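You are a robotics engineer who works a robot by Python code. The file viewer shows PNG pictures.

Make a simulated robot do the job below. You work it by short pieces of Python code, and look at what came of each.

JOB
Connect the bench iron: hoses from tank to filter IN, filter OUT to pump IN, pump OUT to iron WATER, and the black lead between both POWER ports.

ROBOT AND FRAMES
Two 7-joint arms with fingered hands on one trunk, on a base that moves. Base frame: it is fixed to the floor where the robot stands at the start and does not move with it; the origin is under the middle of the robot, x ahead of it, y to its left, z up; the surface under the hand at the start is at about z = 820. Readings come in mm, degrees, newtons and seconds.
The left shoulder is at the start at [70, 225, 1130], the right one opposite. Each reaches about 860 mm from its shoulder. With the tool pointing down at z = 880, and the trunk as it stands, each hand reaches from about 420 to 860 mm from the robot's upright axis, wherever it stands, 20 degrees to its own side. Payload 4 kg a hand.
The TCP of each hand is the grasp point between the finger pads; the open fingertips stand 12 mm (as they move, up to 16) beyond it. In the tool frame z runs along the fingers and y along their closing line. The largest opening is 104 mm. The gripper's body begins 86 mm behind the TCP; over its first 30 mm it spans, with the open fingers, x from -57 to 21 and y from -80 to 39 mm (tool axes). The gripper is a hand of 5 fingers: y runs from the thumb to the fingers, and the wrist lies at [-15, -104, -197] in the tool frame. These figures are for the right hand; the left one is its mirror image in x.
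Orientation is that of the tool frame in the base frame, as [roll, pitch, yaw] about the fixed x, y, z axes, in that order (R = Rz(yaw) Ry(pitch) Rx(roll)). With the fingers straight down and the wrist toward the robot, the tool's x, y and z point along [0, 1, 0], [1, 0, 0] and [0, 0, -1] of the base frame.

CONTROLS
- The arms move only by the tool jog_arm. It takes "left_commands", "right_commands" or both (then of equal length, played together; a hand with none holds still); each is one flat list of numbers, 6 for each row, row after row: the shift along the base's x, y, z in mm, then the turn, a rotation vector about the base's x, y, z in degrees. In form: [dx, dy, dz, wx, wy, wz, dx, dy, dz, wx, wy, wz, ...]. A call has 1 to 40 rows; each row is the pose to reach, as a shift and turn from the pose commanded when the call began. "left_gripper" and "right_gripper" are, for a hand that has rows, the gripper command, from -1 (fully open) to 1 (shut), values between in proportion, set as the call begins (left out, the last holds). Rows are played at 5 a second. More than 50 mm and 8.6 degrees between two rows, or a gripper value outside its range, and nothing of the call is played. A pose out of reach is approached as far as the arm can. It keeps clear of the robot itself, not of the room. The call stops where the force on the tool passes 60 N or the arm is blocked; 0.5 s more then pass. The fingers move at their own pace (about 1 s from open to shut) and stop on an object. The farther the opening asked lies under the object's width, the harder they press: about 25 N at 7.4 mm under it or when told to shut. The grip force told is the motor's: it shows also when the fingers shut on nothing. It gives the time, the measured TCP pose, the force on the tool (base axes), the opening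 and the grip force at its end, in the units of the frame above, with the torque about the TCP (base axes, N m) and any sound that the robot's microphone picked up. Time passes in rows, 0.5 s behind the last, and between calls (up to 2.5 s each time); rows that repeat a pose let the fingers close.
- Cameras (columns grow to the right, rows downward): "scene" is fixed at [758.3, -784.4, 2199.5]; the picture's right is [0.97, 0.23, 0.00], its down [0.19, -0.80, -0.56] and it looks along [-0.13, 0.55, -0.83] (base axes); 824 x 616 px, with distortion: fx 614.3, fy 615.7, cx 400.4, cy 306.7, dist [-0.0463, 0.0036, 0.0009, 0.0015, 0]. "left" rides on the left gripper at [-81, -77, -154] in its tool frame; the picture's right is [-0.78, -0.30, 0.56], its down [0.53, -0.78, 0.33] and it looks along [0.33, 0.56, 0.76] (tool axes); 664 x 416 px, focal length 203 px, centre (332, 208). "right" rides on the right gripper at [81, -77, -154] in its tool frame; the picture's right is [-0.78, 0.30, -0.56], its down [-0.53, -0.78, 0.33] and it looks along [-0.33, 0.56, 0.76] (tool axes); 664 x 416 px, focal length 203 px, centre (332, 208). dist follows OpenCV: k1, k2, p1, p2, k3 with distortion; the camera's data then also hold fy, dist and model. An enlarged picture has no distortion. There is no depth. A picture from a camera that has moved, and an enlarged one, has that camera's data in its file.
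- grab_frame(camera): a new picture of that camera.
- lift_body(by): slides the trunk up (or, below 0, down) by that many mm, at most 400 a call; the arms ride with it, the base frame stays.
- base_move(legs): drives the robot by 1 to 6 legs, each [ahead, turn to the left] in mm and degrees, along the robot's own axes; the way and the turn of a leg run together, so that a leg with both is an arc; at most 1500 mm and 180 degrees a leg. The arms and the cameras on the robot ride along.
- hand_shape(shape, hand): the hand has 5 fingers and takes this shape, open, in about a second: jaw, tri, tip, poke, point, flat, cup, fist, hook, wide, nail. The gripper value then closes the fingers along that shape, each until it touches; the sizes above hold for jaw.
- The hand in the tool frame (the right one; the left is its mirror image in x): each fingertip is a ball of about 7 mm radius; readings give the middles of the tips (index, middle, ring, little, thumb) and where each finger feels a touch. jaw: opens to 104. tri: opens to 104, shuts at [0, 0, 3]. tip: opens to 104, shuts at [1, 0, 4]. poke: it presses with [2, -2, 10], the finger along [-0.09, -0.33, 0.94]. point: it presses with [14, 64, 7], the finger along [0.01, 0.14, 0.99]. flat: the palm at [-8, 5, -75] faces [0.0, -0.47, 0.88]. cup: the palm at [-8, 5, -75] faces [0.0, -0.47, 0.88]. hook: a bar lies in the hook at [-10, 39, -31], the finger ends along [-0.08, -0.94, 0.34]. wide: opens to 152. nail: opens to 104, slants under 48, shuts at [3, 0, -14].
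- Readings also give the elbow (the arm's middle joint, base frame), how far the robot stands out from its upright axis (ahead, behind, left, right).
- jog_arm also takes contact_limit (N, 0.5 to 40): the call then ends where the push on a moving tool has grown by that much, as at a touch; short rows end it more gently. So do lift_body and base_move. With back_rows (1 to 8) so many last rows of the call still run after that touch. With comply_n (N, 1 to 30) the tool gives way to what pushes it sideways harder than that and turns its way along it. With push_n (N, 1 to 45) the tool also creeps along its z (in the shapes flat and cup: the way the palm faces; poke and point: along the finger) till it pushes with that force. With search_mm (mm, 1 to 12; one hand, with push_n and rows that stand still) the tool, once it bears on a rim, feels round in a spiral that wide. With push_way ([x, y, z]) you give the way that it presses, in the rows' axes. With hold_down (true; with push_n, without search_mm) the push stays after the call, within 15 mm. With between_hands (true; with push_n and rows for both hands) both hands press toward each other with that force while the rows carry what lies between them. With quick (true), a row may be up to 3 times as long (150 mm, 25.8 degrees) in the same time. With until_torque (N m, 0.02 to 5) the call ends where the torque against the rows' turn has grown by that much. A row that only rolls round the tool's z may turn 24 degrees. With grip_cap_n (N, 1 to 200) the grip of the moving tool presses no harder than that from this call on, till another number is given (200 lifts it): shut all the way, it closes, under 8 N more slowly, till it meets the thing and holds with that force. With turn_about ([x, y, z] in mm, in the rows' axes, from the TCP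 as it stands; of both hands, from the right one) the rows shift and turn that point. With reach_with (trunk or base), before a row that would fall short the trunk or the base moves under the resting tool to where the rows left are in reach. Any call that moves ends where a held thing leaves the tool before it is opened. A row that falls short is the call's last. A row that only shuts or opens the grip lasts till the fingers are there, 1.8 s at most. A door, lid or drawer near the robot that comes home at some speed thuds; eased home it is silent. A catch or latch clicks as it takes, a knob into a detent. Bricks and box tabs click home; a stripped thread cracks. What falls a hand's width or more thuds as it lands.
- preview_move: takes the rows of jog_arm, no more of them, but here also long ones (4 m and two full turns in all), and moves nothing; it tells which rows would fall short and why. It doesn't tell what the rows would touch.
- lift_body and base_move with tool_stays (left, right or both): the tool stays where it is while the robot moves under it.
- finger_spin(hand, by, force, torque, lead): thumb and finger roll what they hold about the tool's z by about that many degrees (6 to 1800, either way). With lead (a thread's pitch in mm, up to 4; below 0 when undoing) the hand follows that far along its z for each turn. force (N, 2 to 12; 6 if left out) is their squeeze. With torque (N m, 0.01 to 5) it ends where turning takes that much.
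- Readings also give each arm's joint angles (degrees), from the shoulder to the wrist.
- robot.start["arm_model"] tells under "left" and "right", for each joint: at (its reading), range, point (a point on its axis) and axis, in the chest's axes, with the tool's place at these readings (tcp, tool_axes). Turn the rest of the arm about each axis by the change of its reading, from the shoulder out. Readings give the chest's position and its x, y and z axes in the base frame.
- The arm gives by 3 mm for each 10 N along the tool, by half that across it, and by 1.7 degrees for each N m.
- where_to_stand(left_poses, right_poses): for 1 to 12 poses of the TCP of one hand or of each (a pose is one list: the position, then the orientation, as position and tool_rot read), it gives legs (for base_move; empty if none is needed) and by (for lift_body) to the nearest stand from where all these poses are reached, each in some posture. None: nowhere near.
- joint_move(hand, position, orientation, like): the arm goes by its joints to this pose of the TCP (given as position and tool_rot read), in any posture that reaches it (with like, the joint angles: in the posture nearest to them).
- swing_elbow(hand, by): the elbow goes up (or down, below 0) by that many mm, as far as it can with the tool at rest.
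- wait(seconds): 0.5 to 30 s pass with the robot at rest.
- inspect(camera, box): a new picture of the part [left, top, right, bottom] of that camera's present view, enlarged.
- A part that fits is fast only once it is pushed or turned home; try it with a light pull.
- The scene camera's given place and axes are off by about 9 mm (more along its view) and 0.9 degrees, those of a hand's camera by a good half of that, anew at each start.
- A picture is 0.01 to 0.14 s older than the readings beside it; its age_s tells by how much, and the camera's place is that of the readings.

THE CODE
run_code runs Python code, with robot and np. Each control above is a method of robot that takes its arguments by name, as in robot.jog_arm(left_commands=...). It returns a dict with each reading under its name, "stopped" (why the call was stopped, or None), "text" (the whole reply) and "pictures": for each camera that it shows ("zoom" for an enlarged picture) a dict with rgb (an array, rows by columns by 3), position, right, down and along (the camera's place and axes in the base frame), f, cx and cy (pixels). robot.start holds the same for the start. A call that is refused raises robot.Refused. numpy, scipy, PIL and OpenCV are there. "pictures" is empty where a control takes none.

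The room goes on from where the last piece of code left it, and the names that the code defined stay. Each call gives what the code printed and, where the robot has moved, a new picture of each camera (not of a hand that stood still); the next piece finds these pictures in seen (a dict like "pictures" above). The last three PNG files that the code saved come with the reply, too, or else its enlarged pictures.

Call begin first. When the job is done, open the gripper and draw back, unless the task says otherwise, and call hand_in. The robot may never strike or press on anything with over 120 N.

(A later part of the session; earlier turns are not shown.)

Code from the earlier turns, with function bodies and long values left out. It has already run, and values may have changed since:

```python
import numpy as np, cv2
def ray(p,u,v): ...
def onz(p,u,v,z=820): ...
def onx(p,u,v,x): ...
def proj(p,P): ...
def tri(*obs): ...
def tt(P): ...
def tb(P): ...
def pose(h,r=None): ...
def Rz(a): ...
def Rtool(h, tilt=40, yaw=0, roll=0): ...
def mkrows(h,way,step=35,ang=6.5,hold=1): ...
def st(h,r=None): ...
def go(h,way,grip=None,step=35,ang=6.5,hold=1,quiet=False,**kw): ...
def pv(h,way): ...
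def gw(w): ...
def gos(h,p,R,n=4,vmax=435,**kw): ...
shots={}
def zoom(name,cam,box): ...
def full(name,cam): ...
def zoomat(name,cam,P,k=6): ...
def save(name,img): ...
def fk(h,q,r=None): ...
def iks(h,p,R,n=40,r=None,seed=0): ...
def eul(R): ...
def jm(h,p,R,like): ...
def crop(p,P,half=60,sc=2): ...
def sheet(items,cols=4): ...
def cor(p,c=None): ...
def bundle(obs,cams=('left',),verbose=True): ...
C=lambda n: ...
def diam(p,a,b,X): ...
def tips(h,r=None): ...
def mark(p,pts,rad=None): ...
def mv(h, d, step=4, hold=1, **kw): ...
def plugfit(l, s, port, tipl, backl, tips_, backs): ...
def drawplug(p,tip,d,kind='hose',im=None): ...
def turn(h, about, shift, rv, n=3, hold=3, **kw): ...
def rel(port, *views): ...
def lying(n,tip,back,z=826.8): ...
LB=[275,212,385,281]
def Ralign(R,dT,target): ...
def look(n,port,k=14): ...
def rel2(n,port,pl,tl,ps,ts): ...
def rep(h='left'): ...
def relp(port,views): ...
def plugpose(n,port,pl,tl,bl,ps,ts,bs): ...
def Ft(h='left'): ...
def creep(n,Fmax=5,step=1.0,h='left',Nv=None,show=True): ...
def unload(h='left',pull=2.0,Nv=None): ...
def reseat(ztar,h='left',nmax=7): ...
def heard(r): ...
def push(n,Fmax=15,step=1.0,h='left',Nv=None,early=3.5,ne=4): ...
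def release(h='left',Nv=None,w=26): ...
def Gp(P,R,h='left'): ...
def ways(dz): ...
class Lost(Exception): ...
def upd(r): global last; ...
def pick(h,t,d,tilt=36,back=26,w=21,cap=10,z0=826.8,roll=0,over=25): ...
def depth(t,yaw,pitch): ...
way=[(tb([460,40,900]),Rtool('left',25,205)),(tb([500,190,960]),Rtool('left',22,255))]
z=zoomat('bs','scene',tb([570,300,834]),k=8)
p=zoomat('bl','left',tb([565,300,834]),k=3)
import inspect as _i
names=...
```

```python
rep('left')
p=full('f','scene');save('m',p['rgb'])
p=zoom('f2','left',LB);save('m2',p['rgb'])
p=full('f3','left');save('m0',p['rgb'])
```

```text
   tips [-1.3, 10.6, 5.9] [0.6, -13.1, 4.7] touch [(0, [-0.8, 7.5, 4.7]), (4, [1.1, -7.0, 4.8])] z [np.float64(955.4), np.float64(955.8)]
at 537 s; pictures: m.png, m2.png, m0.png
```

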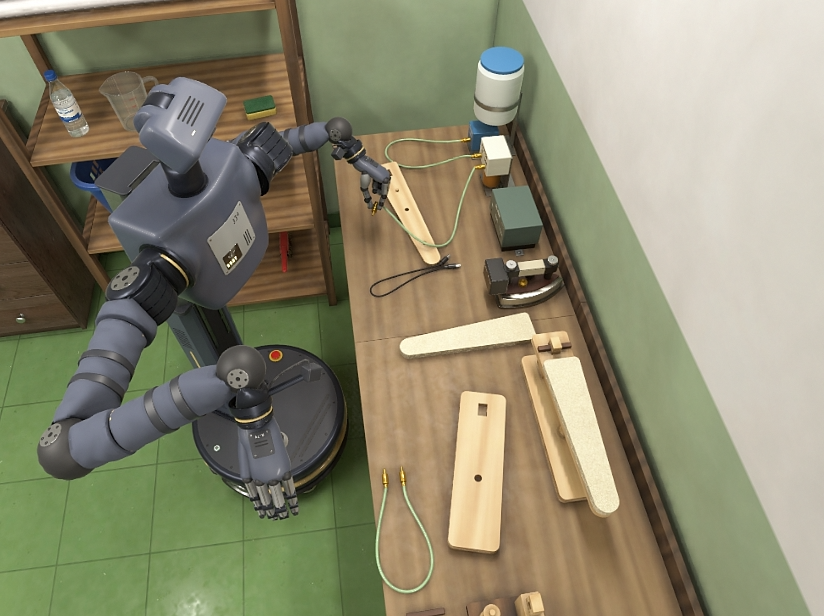

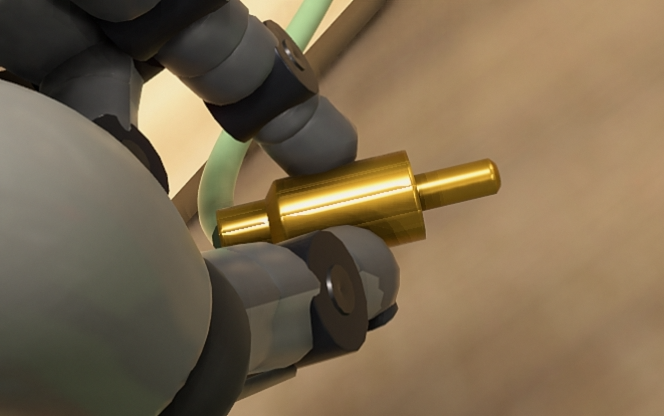

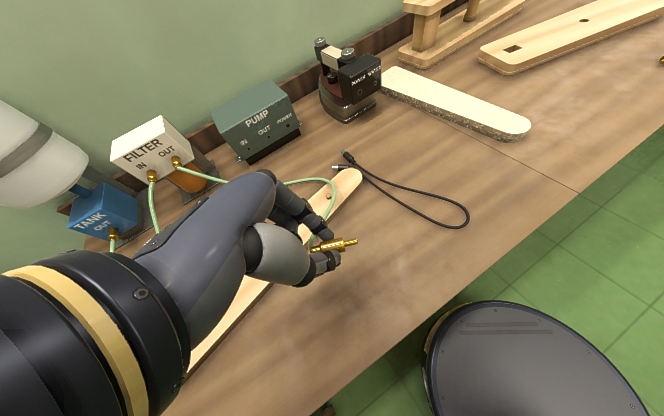

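```python
for z in (832,834,836):
    print(z,[tt(onz(C('bs'),*q,z)) for q in [(390,275),(520,500),(585,612)]],[tt(onz(C('bl'),*q,z)) for q in [(329,207),(140,415)]])
save('m',shots['bs']['rgb']);save('m2',shots['bl']['rgb'])
```

```text
832 [array([549. , 342.9, 832. ]), array([583.9, 220.3, 832. ]), array([600.5, 162.4, 832. ])] [array([561.4, 301.1, 832. ]), array([527. , 418.3, 832. ])]
834 [array([548.8, 341. , 834. ]), array([583.7, 218.5, 834. ]), array([600.2, 160.7, 834. ])] [array([560.4, 300.4, 834. ]), array([526.3, 416.9, 834. ])]
836 [array([548.6, 339. , 836. ]), array([583.4, 216.7, 836. ]), array([599.9, 159. , 836. ])] [array([559.5, 299.7, 836. ]), array([525.6, 415.4, 836. ])]
at 537 s; pictures: m.png, m2.png
```

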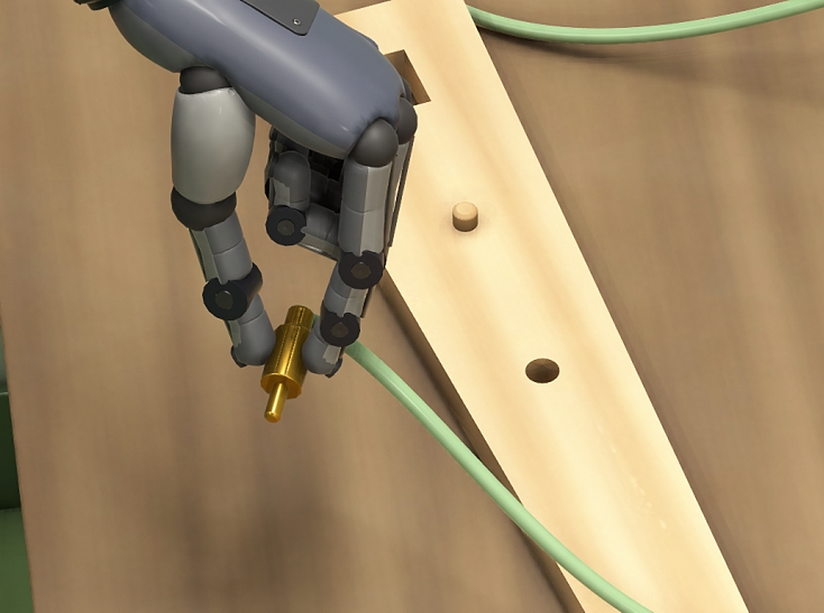

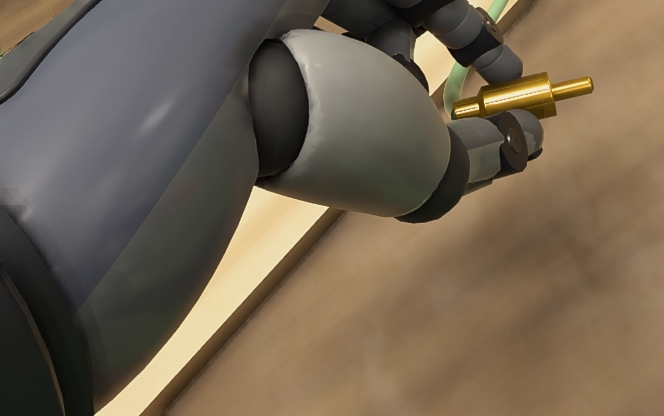

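```python
r=upd(robot.lift_body(by=90));st('left');rep()
r=upd(robot.lift_body(by=90));st('left');rep()
R=Rtool('left',22,300)
pv('left',[(tb([540,300,1140]),R),(tb([600,320,1120]),Rtool('left',30,350))])
```

```text
left tcp_t [ 497.9  190.1 1049.2] elb_t [ 124.6  345.8 1141.6] F_t [ 0.2 -0.1  0.6] w 3.0 gf 7.3 q [-49.3, 21.0, 61.1, 134.8, 75.8, -71.4, 3.8] stop None t 539.0
   tips [-1.3, 10.6, 5.9] [0.6, -13.1, 4.7] touch [(0, [0.3, 6.7, 5.4]), (4, [0.6, -6.2, 4.8])] z [np.float64(1044.2), np.float64(1044.6)]
left tcp_t [ 499.   192.7 1140. ] elb_t [ 125.5  345.8 1229.8] F_t [-0.5  0.1 -0.8] w 3.0 gf 7.8 q [-49.1, 20.9, 61.0, 134.6, 75.7, -71.5, 3.7] stop None t 540.6
   tips [-1.3, 10.6, 5.9] [0.6, -13.1, 4.7] touch [(0, [-0.2, 7.3, 4.9]), (4, [1.1, -7.6, 5.0])] z [np.float64(1135.0), np.float64(1135.4)]
every row is in reach
left fingertips at the last pose, as now bent (base frame): [[445.0, 525.0, 1117.0], [408.0, 504.0, 1166.0], [392.0, 498.0, 1164.0], [379.0, 496.0, 1163.0], [448.0, 501.0, 1117.0]]
at 541 s; pictures: scene, right, left
```

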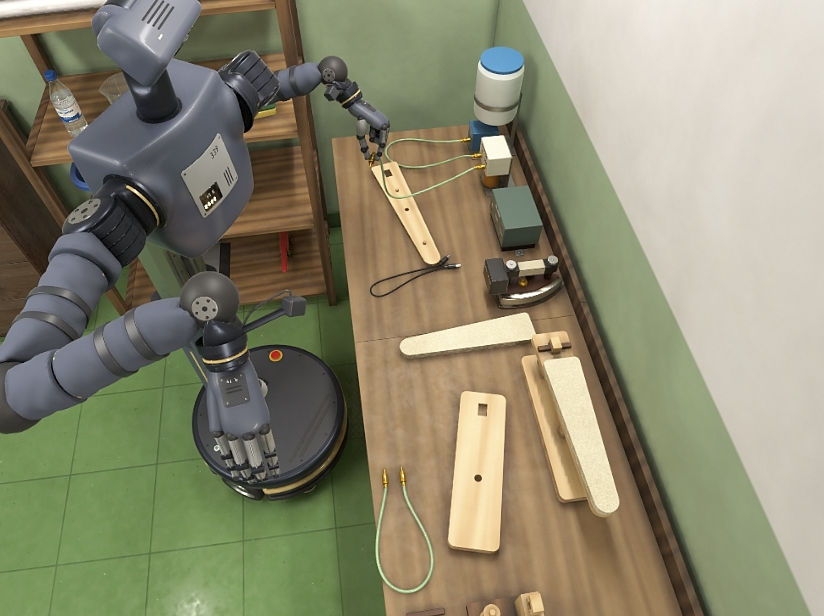

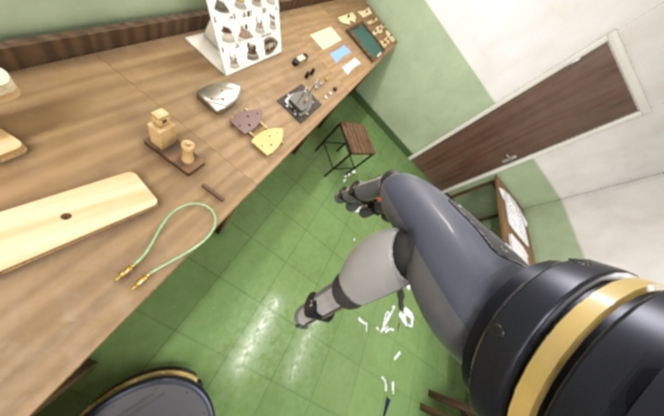

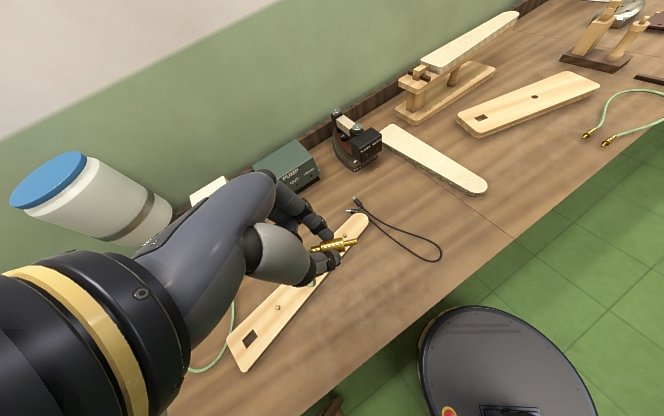

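```python
r=go('left',[(tb([510,260,1140]),Rtool('left',25,305))],step=8,ang=2.5,hold=2);rep()
r=go('left',[(tb([550,300,1130]),Rtool('left',30,355))],step=8,ang=2.5,hold=2);rep()
p=zoom('f2','left',LB);save('m2',p['rgb'])
```

```text
left tcp_t [ 509.5  256.8 1140.1] elb_t [  90.5  258.2 1183.4] F_t [ 0.5  0.4 -0. ] w 3.0 gf 7.7 q [-41.2, 3.8, 63.8, 143.7, 40.0, -73.8, 42.0] stop None t 546.8
   tips [-1.3, 10.6, 5.9] [0.6, -13.1, 4.7] touch [(0, [-0.4, 7.0, 5.3]), (4, [0.9, -6.4, 6.1])] z [np.float64(1135.3), np.float64(1135.5)]
left tcp_t [ 521.9  270.4 1135.6] elb_t [  98.9  234.  1162.3] F_t [-0.3 -0.2 -1.2] w 3.0 gf 8.1 q [-36.1, 1.6, 62.1, 143.7, 29.8, -76.0, 49.2] stop None t 548.3
   tips [-1.3, 10.6, 5.9] [0.6, -13.1, 4.7] touch [(0, [-0.1, 7.6, 4.9]), (4, [1.0, -6.8, 4.6])] z [np.float64(1131.0), np.float64(1131.0)]
at 548 s; pictures: scene, left, m2.png
```

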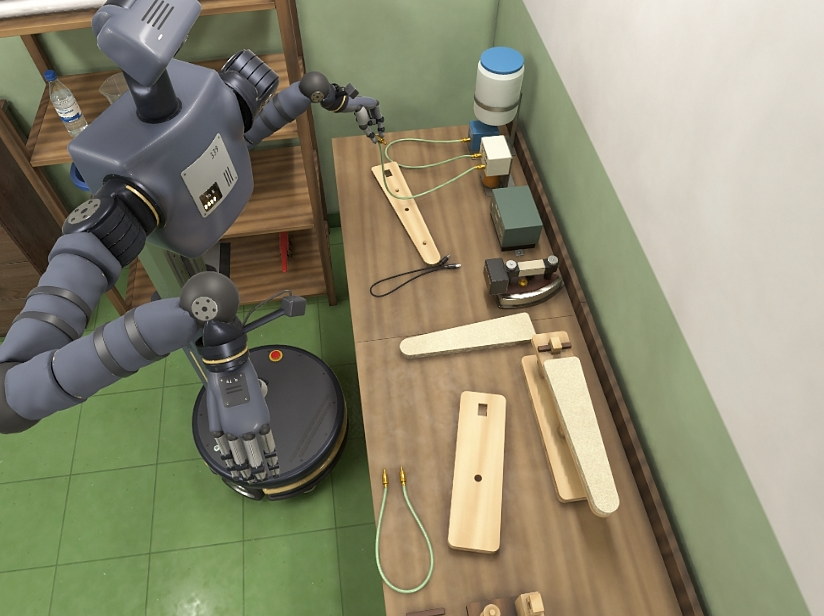

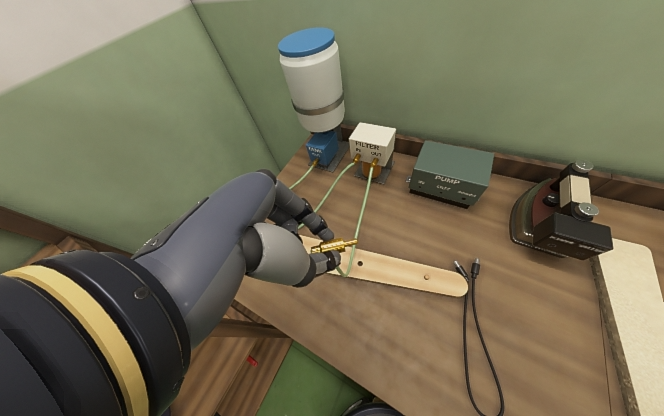

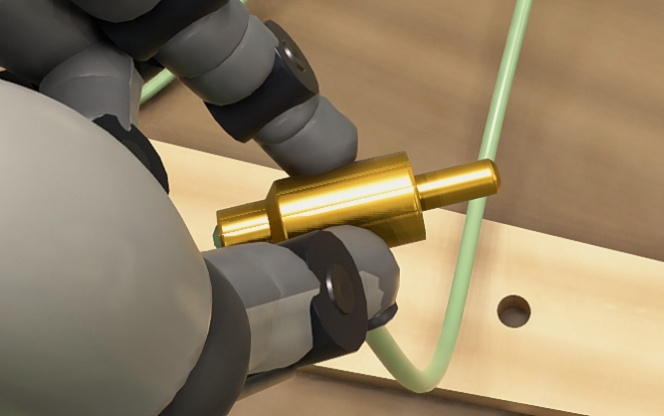

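```python
way=[(tb([600,290,1130]),Rtool('left',28,325)),(tb([690,295,1125]),Rtool('left',33,360.8))]
pv('left',way)
r=go('left',way,step=8,ang=2.5,hold=2);rep()
p=zoom('f2','left',LB);save('m2',p['rgb'])
```

```text
every row is in reach
left fingertips at the last pose, as now bent (base frame): [[535.0, 535.0, 1123.0], [500.0, 507.0, 1170.0], [485.0, 498.0, 1167.0], [474.0, 493.0, 1165.0], [542.0, 512.0, 1122.0]]
left tcp_t [ 609.5  291.3 1130.7] elb_t [ 201.9  239.7 1131.2] F_t [0.5 0.7 0.3] w 0.0 gf 7.7 q [-20.7, 12.0, 53.4, 132.5, 10.5, -83.2, 63.6] stop stopped in row 15 (left hand): the held thing left the tool; the commanded pose is now the measured one t 551.6
Traceback (most recent call last):
  File "code106", line 3, in <module>
    r=go('left',way,step=8,ang=2.5,hold=2);rep()
  File "code4", line 38, in go
    r=upd(robot.jog_arm(**k,**kw))
  File "code74", line 8, in upd
    st('left');raise Lost(s)
               ^^^^^^^^^^^^^
Lost: stopped in row 15 (left hand): the held thing left the tool; the commanded pose is now the measured one
at 552 s; pictures: scene, left
```

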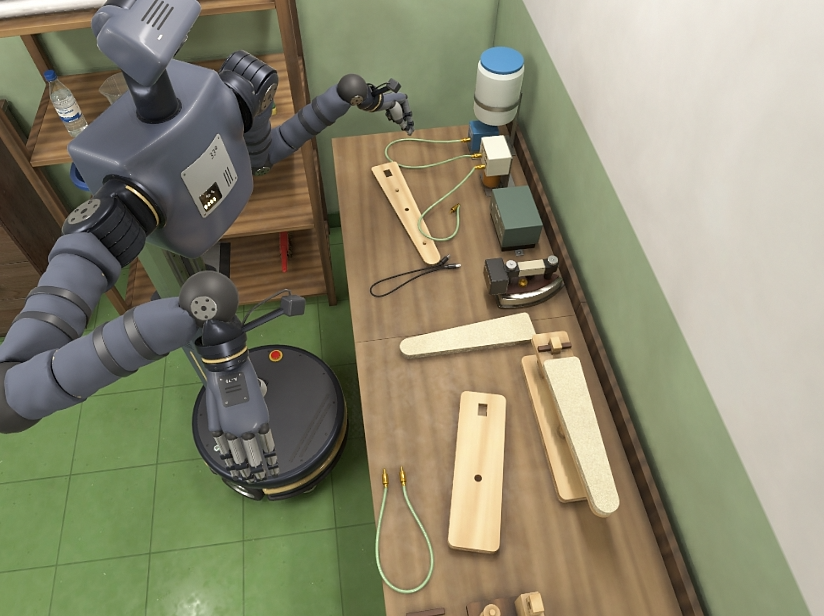

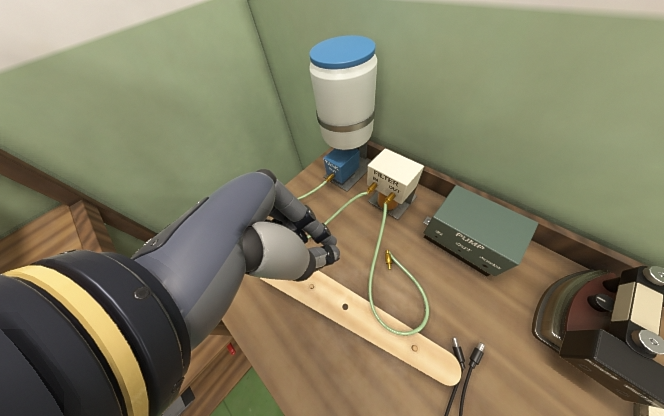

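```python
r=mv('left',[0,0,0],grip=gw(30),hold=4,quiet=True)
r=upd(robot.lift_body(by=-130));st('left')
p=zoomat('a','scene',tb([735,250,827]),k=12);save('m',p['rgb'])
r=upd(robot.hand_shape(shape='nail',hand='left'));print(r['text'])
for w in (48,35,25,15):
    r=mv('left',[0,0,0],grip=gw(w),hold=4,quiet=True);print(w,r['left_gripper_width'],r['left_fingertips'])
p=zoom('f2','left',[245,170,415,277]);save('m2',p['rgb'])
```

```text
left tcp_t [ 611.2  289.3 1003.2] elb_t [202.  241.2 999.5] F_t [ 0.7 -0.7  0.4] w 26.8 gf 0.0 q [-20.7, 12.2, 53.2, 132.6, 10.5, -83.3, 63.9] stop None t 556.5
clock: 557.4
left_position: [463.7, 490.6, 1001.9]
left_tool_rot: [179.8, 28.7, 171.0]
left_contact_force: [0.1, 0.2, 0.3]
left_ft_torque: [0.03, -0.01, -0.02]
left_gripper_width: 103.2
left_finger_force: 0.0
left_shape: nail
left_fingertips: [[0.6, 57.8, 2.7], [9.3, -4.1, -47.6], [24.1, -7.3, -55.2], [36.2, -8.3, -61.9], [0.2, -59.2, 2.1]]
left_joint angles: [-20.8, 12.2, 53.2, 132.6, 10.5, -83.2, 63.9]
left_elbow: [101.2, 297.8, 1001.3]
right_position: [482.9, -499.5, 1250.8]
right_tool_rot: [179.9, -0.1, 29.6]
right_contact_force: [-0.7, 0.5, -0.1]
right_ft_torque: [0.01, -0.01, 0.01]
right_gripper_width: 103.6
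right_finger_force: 0.1
right_shape: jaw
right_fingertips: [[5.9, 58.4, 2.2], [-10.4, 60.2, 3.3], [-27.7, 59.4, -0.1], [-43.0, 57.1, -19.3], [0.3, -59.4, 1.6]]
right_joint angles: [110.9, 71.4, -87.5, 114.2, -113.0, 107.0, -96.4]
right_elbow: [169.9, -568.9, 1352.2]
trunk travel left (down, up): [-800.0, 140.0]
robot x, y, heading: [76.5, -14.0, -10.3]
stands out: [538.0, 270.0, 633.0, 600.0]
chest position: [79.1, -14.0, 1304.2]
chest axes: [[0.9843, -0.1767, -0.0001], [0.1767, 0.9843, 0.0], [0.0001, -0.0001, 1.0]]
48 48.9 [[-1.7, 30.9, -13.7], [9.3, -4.1, -47.6], [24.8, -7.4, -55.7], [36.2, -8.3, -61.9], [-1.3, -31.0, -14.7]]
35 35.4 [[-1.6, 24.5, -14.2], [9.0, -3.0, -46.6], [24.9, -7.4, -55.3], [36.3, -7.6, -62.8], [-2.1, -26.2, -14.8]]
25 24.8 [[-2.6, 19.2, -13.6], [8.6, -4.0, -47.1], [25.3, -6.9, -55.7], [36.3, -7.6, -62.8], [-2.0, -20.1, -14.6]]
15 14.1 [[-2.6, 15.5, -12.6], [8.6, -4.0, -47.1], [25.3, -6.9, -55.7], [36.3, -7.6, -62.8], [-3.2, -15.9, -14.4]]
at 565 s; pictures: scene, right, left, m.png, m2.png
```

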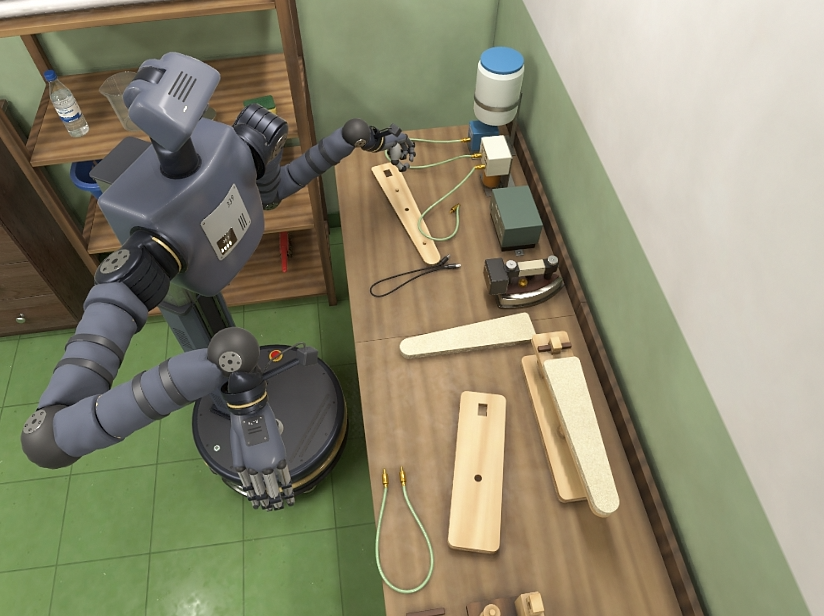

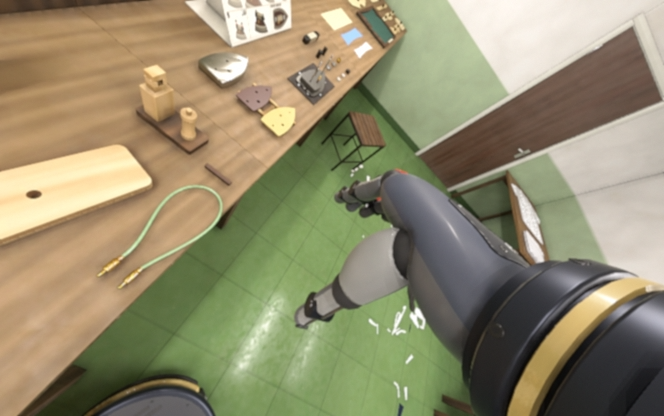

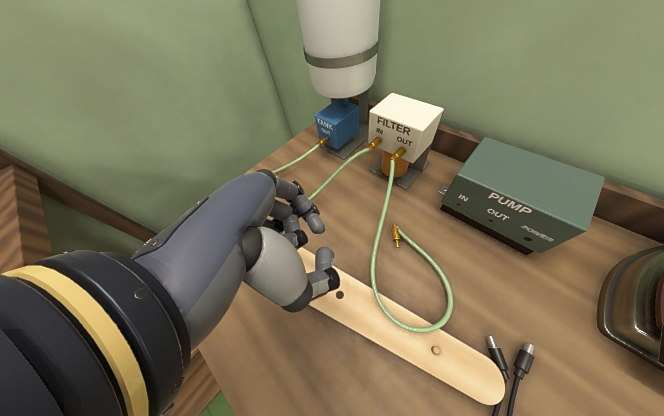

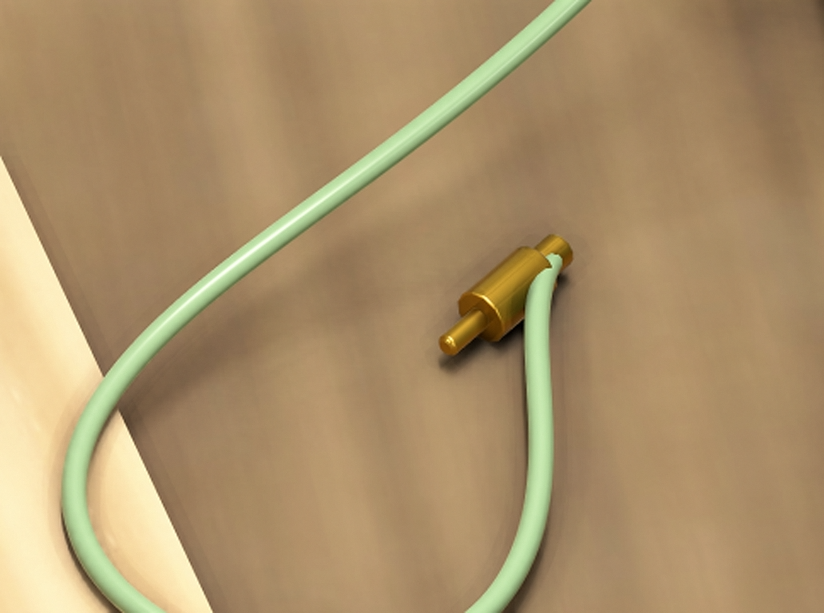

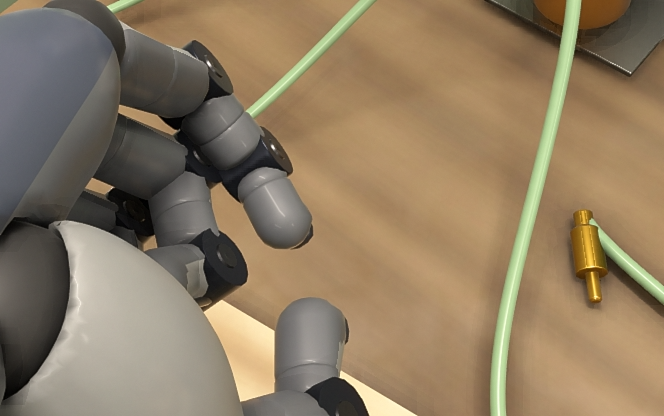

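```python
t,d,yaw=lying('a',(447,347),(562,246))
for q in [(555,262),(540,310),(537,380),(540,450),(535,520),(510,580)]: print(q,tt(onz(C('a'),*q,823.5)))
print(tri((C('a'),447,347),(C('f2'),595,300)))
print(tt(tri((C('a'),447,347),(C('f2'),595,300))[0]))
for w in (8,0):
    r=mv('left',[0,0,0],grip=gw(w),hold=4,quiet=True,grip_cap_n=3);print(w,r['left_gripper_width'],r['left_fingertips'])
p=zoom('f2','left',[245,190,365,265]);save('m2',p['rgb'])
p=zoomat('a2','scene',pose('left')[0],k=12);save('m',p['rgb'])
r=mv('left',[0,0,0],grip=gw(20),hold=4,quiet=True);print(r['left_gripper_width'],r['left_fingertips'])
```

```text
tip [729.5 258.6 826.8] len 46.67602132436828 yaw -138.87969638797117
(555, 262) [762.7 287.1 823.5]
(540, 310) [755.9 271.1 823.5]
(537, 380) [750.9 247.5 823.5]
(540, 450) [747.3 224.  823.5]
(535, 520) [741.9 201.1 823.5]
(510, 580) [732.2 182.4 823.5]
(array([586.4, 504.6, 826.7]), [0.4, 0.4])
[729.2 258.4 826.7]
8 9.4 [[-3.6, 12.4, -13.7], [8.6, -4.0, -47.1], [25.3, -6.9, -55.7], [35.9, -7.6, -61.8], [-2.8, -11.8, -15.3]]
0 0.1 [[-4.9, 3.4, -13.0], [9.1, -3.7, -53.5], [25.0, -5.9, -60.4], [36.1, -7.5, -66.6], [-2.5, -6.6, -15.1]]
20.7 [[-3.0, 17.0, -13.6], [8.9, -2.8, -46.8], [25.2, -6.8, -55.6], [36.9, -8.2, -62.7], [-1.8, -17.6, -15.4]]
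at 570 s; pictures: scene, left, m2.png, m.png
```

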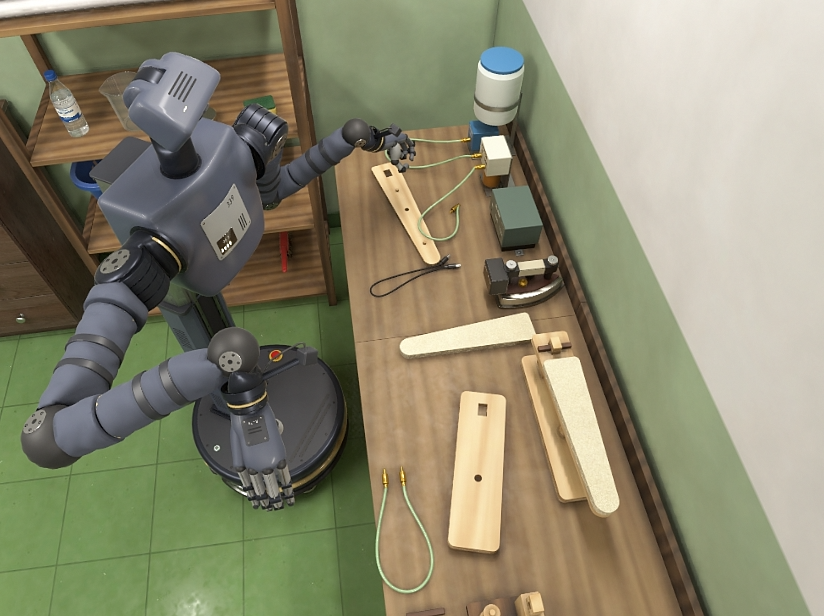

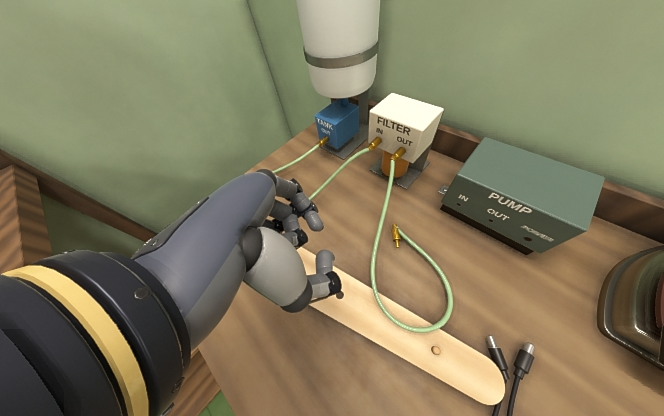

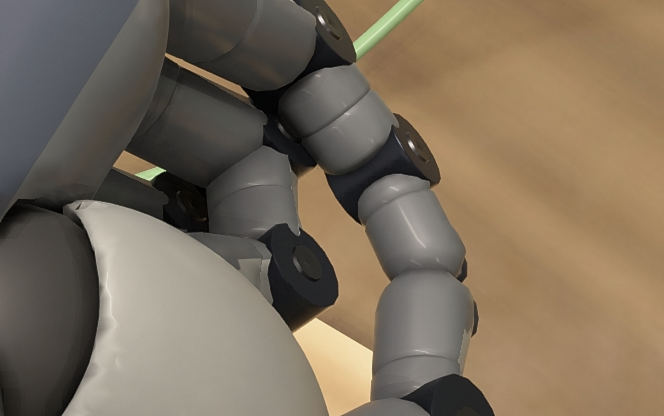

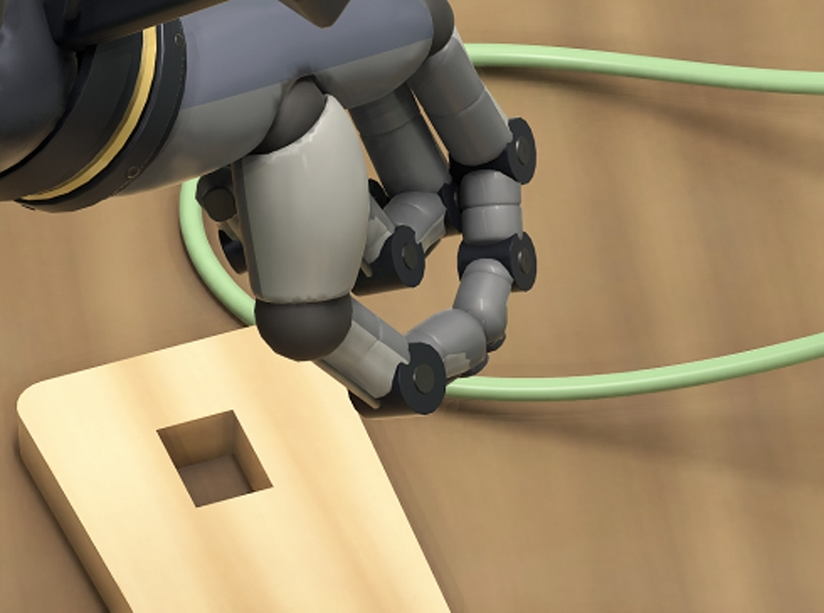

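```python
OFFN=np.array([-2.5,-0.3,-14.5])
def Gn(P,R): return tb(P)-R@OFFN
R=Rtool('left',0,-100)
way=[(Gn([690,260,1000],Rtool('left',10,-70)),Rtool('left',10,-70)),(Gn([747.9,228,960],R),R)]
pv('left',way)
r=go('left',way,step=25,ang=6)
r=go('left',[(Gn([747.9,228,860],R),R)],step=20,hold=2)
p=zoom('f2','left',[255,180,405,274]);save('m2',mark(p,[tb([747.9,228,823.5])]))
p=zoomat('a2','scene',tb([747,228,830]),k=8);save('m',p['rgb'])
```

```text
every row is in reach
left fingertips at the last pose, as now bent (base frame): [[632.0, 487.0, 959.0], [611.0, 495.0, 992.0], [604.0, 510.0, 1001.0], [600.0, 521.0, 1007.0], [598.0, 481.0, 960.0]]
left tcp_t [751.2 231.7 947. ] elb_t [ 353.2  344.1 1096.5] F_t [-0.4 -0.2 -1.3] w 20.7 gf 0.0 q [-12.3, 48.9, 26.4, 95.3, 44.6, -64.7, 8.8] stop None t 573.6
left tcp_t [747.1 229.8 844.4] elb_t [ 341.9  318.7 1065.7] F_t [ 0.3  0.4 -0.1] w 20.7 gf 0.0 q [-10.0, 42.1, 19.1, 83.8, 40.5, -51.5, 3.9] stop None t 575.2
at 575 s; pictures: scene, left, m2.png, m.png
```

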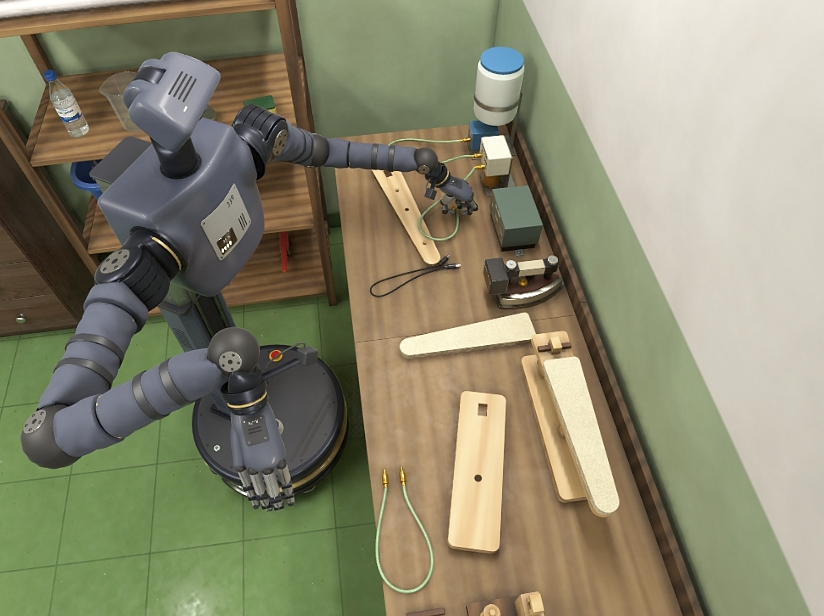

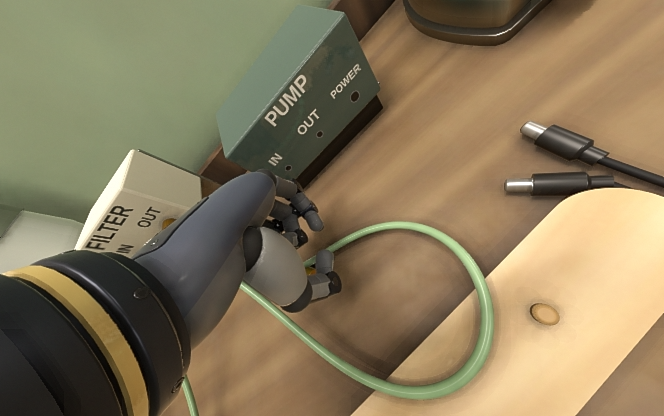

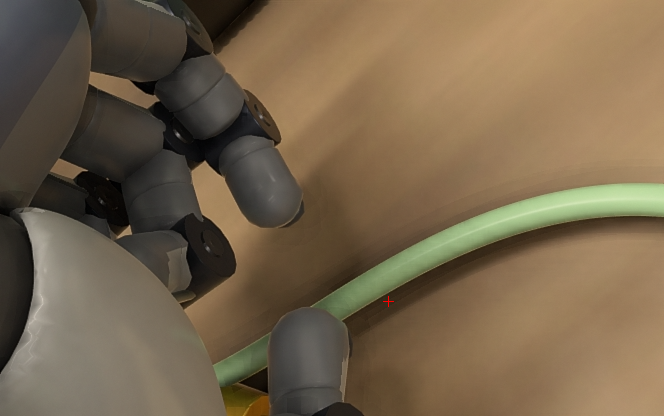

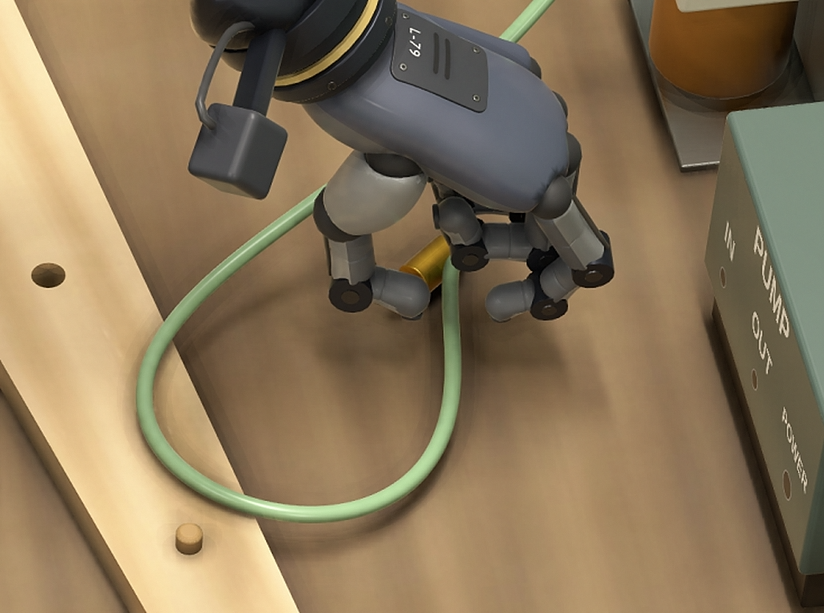

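```python
r=mv('left',[0.5,0,-22],step=8,hold=2)
r=mv('left',[0,0,-14],step=1,contact_limit=2);rep()
r=mv('left',[0,0,0],hold=10,grip=1,grip_cap_n=4,push_n=2,push_way=[0,0,-1]);rep()
p=zoom('f2','left',[265,200,375,269]);save('m2',p['rgb'])
r=mv('left',[0,0,15],step=3,hold=2);rep()
p=zoomat('a2','scene',tb([747,228,830]),k=12);save('m',p['rgb'])
p=zoom('f3','left',[265,200,375,269]);save('m0',p['rgb'])
```

```text
left tcp_t [747.7 228.4 823.6] elb_t [ 343.4  309.6 1060.6] F_t [-0.   0.2  0. ] w 20.7 gf 0.1 q [-8.8, 40.9, 17.4, 80.5, 40.0, -48.6, 2.5] stop None t 576.5
left tcp_t [747.8 230.6 813.1] elb_t [ 344.2  309.  1054.2] F_t [ 0.2 -0.9  1.7] w 20.4 gf 0.0 q [-8.4, 40.3, 16.8, 78.8, 40.0, -47.1, 1.6] stop stopped in row 12 (left hand): the force on the tool changed by as much as was asked; the commanded pose now lies on the row's line, as far along as the tool got t 579.5
   tips [-3.0, 17.0, -13.6] [-1.8, -17.6, -15.4] touch [(0, [-6.0, 13.5, -7.2])] z [np.float64(826.7), np.float64(828.5)]
left tcp_t [747.4 230.9 813.4] elb_t [ 342.3  310.2 1058.1] F_t [0.4 0.5 2.2] w 1.5 gf 3.7 q [-8.5, 40.3, 16.9, 78.9, 40.0, -47.2, 1.7] stop None t 582.7
   tips [-4.6, 6.9, -14.0] [-2.8, -12.0, -15.5] touch [(0, [-7.1, 8.6, -6.7])] z [np.float64(827.4), np.float64(828.9)]
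left tcp_t [746.  228.9 826.9] elb_t [ 343.4  312.5 1060. ] F_t [0.1 0.2 0.4] w 1.5 gf 3.7 q [-9.3, 41.1, 17.8, 81.4, 40.0, -49.2, 2.9] stop None t 584.3
   tips [-4.1, 5.4, -13.1] [-2.8, -12.0, -15.5] touch [] z [np.float64(840.0), np.float64(842.4)]
at 584 s; pictures: scene, left, m2.png, m.png, m0.png
```

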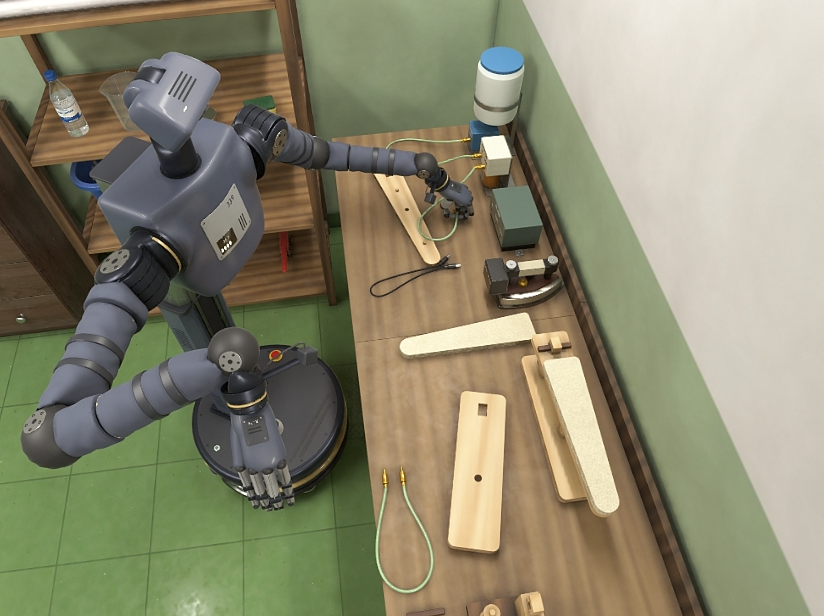

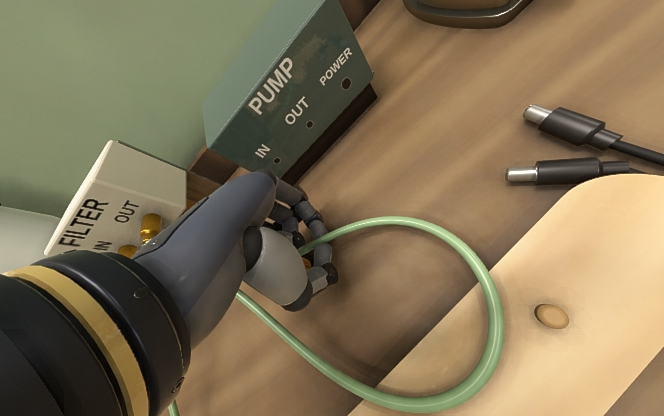

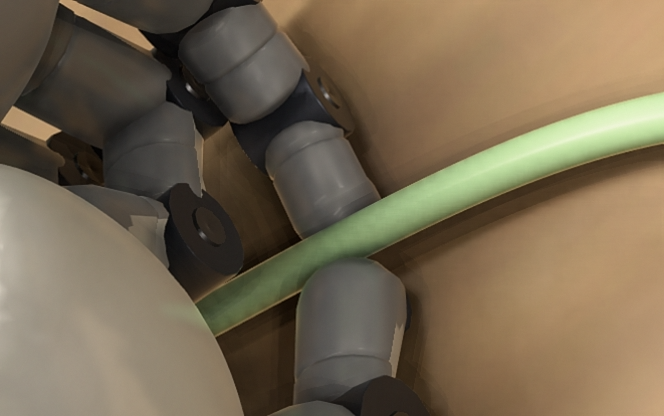

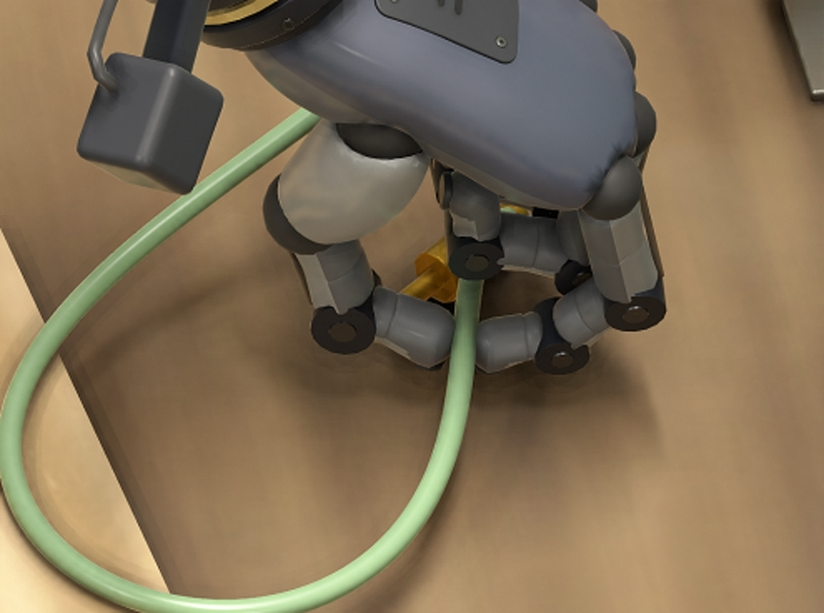

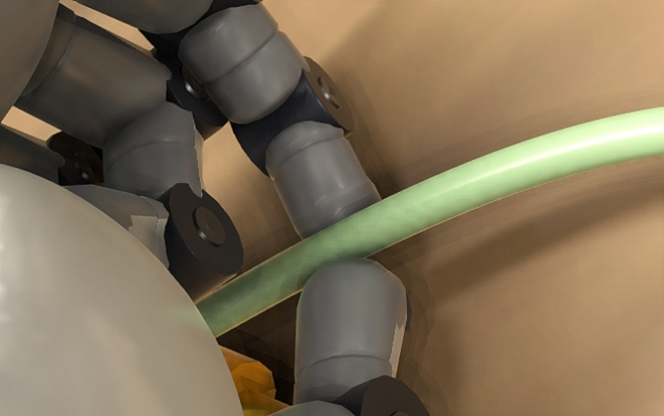

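```python
r=mv('left',[0,0,60],step=6,hold=2);rep()
R=Rtool('left',0,-140)
r=go('left',[(Gn([725,205,905],R),R)],step=8,ang=3,hold=3);rep()
p=zoomat('a2','scene',tb([747,228,860]),k=8);save('m',p['rgb'])
```

```text
left tcp_t [747.4 229.5 889.2] elb_t [ 346.5  332.4 1076.7] F_t [ 0.4  0.3 -0.1] w 1.4 gf 4.2 q [-11.6, 44.9, 22.1, 89.8, 41.7, -57.3, 6.6] stop None t 586.8
   tips [-4.1, 5.4, -13.1] [-2.8, -12.0, -15.5] touch [] z [np.float64(902.3), np.float64(904.7)]
left tcp_t [726.5 208.2 889.4] elb_t [ 367.   351.4 1109.3] F_t [-0.1 -0.  -0.1] w 1.4 gf 4.1 q [-10.9, 52.3, 18.5, 80.7, 78.0, -59.8, -44.4] stop None t 590.4
   tips [-4.1, 5.4, -13.1] [-2.8, -12.0, -15.5] touch [] z [np.float64(902.5), np.float64(904.9)]
at 590 s; pictures: scene, left, m.png
```

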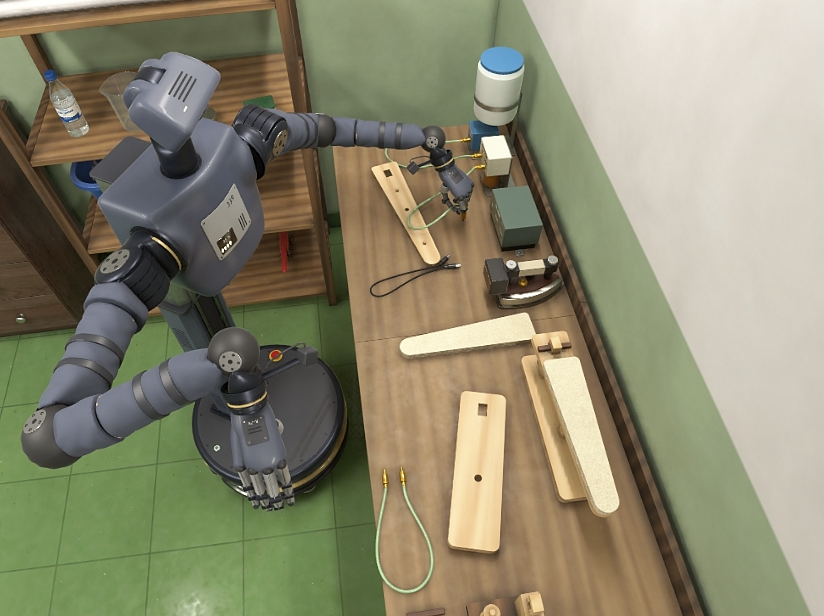

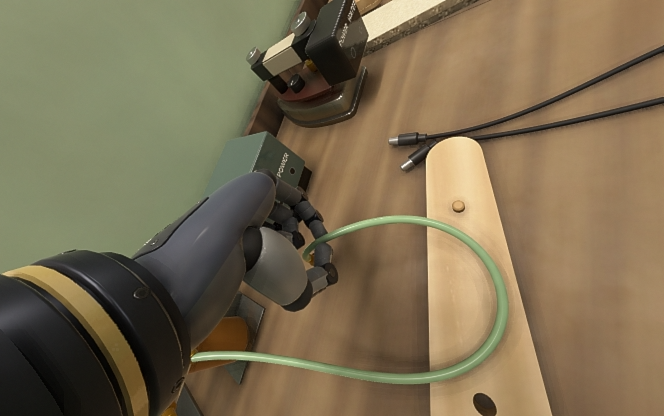

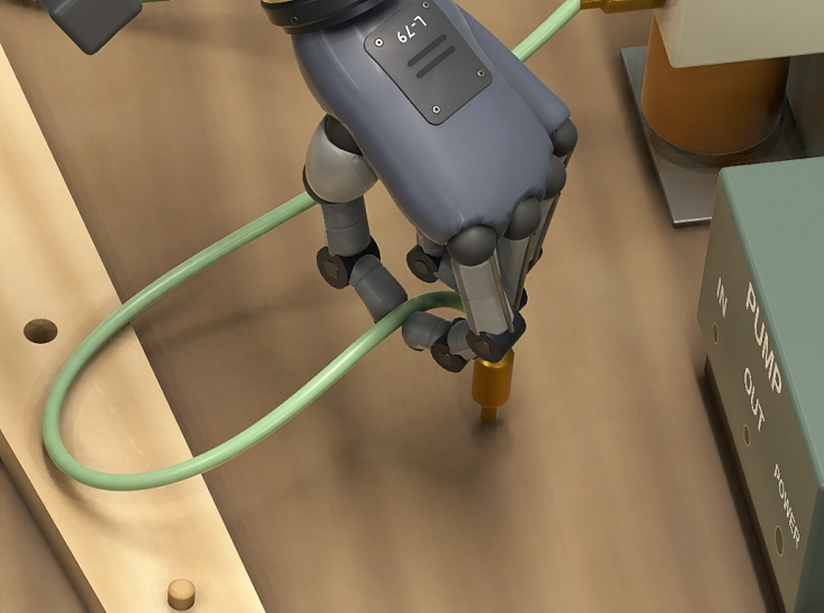

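```python
R=Rtool('left',0,-140)
r=go('left',[(Gn([735,205,905],R),R),(Gn([722,205,892],R),R),(Gn([700,203,870],R),R),(Gn([686,200,848],R),R)],step=3,ang=3,hold=3);rep()
p=zoomat('a2','scene',tb([727,218,840]),k=10);save('m',p['rgb'])
```

```text
left tcp_t [689.6 199.7 832.3] elb_t [ 332.1  347.3 1084.5] F_t [ 0.  -0.1  0.1] w 1.4 gf 3.6 q [-16.5, 46.3, 18.4, 82.6, 75.6, -54.1, -47.0] stop None t 597.4
   tips [-4.1, 5.4, -13.1] [-2.8, -12.0, -15.5] touch [] z [np.float64(845.4), np.float64(847.8)]
at 598 s; pictures: scene, left, m.png
```

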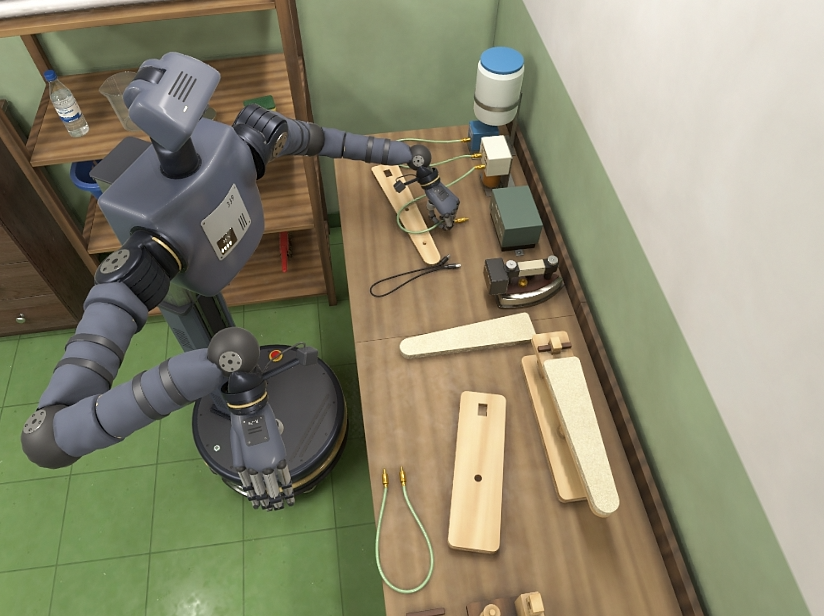

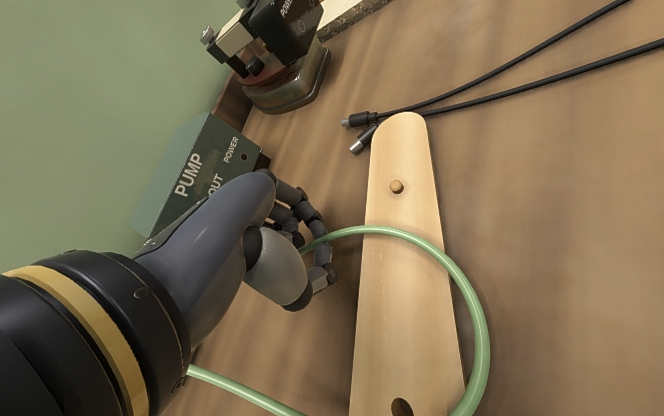

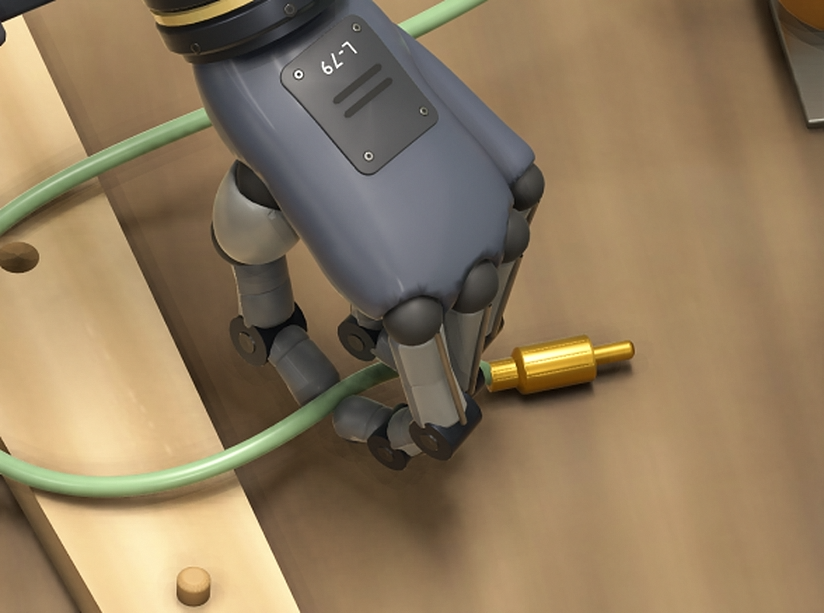

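```python
r=mv('left',[0,0,-6],step=2,hold=2)
r=mv('left',[0,0,0],grip=gw(25),hold=5,quiet=True)
r=mv('left',[0,0,90],step=10,hold=1)
R1=Rtool('left',15,-70);R2=Rtool('left',36,0)
way=[(Gn([710,205,940],R1),R1),(Gn([730,210,900],R2),R2)]
pv('left',way)
r=go('left',way,step=25,ang=6.5,hold=3)
p=zoomat('a','scene',tb([750,212,827]),k=14);save('m',p['rgb'])
p=zoomat('al','left',tb([750,212,827]),k=5);save('m2',p['rgb'])
```

```text
left tcp_t [688.  200.1 827.8] elb_t [ 332.4  344.1 1082.3] F_t [ 0.3 -0.2 -0.4] w 1.4 gf 4.0 q [-16.1, 45.9, 17.9, 81.7, 75.7, -53.6, -47.9] stop None t 598.7
left tcp_t [689.6 199.8 918.3] elb_t [ 331.9  369.3 1117.5] F_t [ 0.1 -0.6  0.6] w 24.0 gf 0.1 q [-22.3, 51.9, 27.0, 93.7, 76.7, -60.9, -37.0] stop None t 603.0
every row is in reach
left fingertips at the last pose, as now bent (base frame): [[597.0, 478.0, 897.0], [579.0, 447.0, 919.0], [563.0, 436.0, 916.0], [551.0, 431.0, 914.0], [611.0, 440.0, 899.0]]
left tcp_t [735.  210.1 885.6] elb_t [306.  160.2 980.7] F_t [0.3 0.2 0.2] w 24.0 gf 0.0 q [1.7, 11.4, 22.0, 98.0, -33.3, -79.5, 112.4] stop None t 608.3
at 608 s; pictures: scene, left, m.png, m2.png
```

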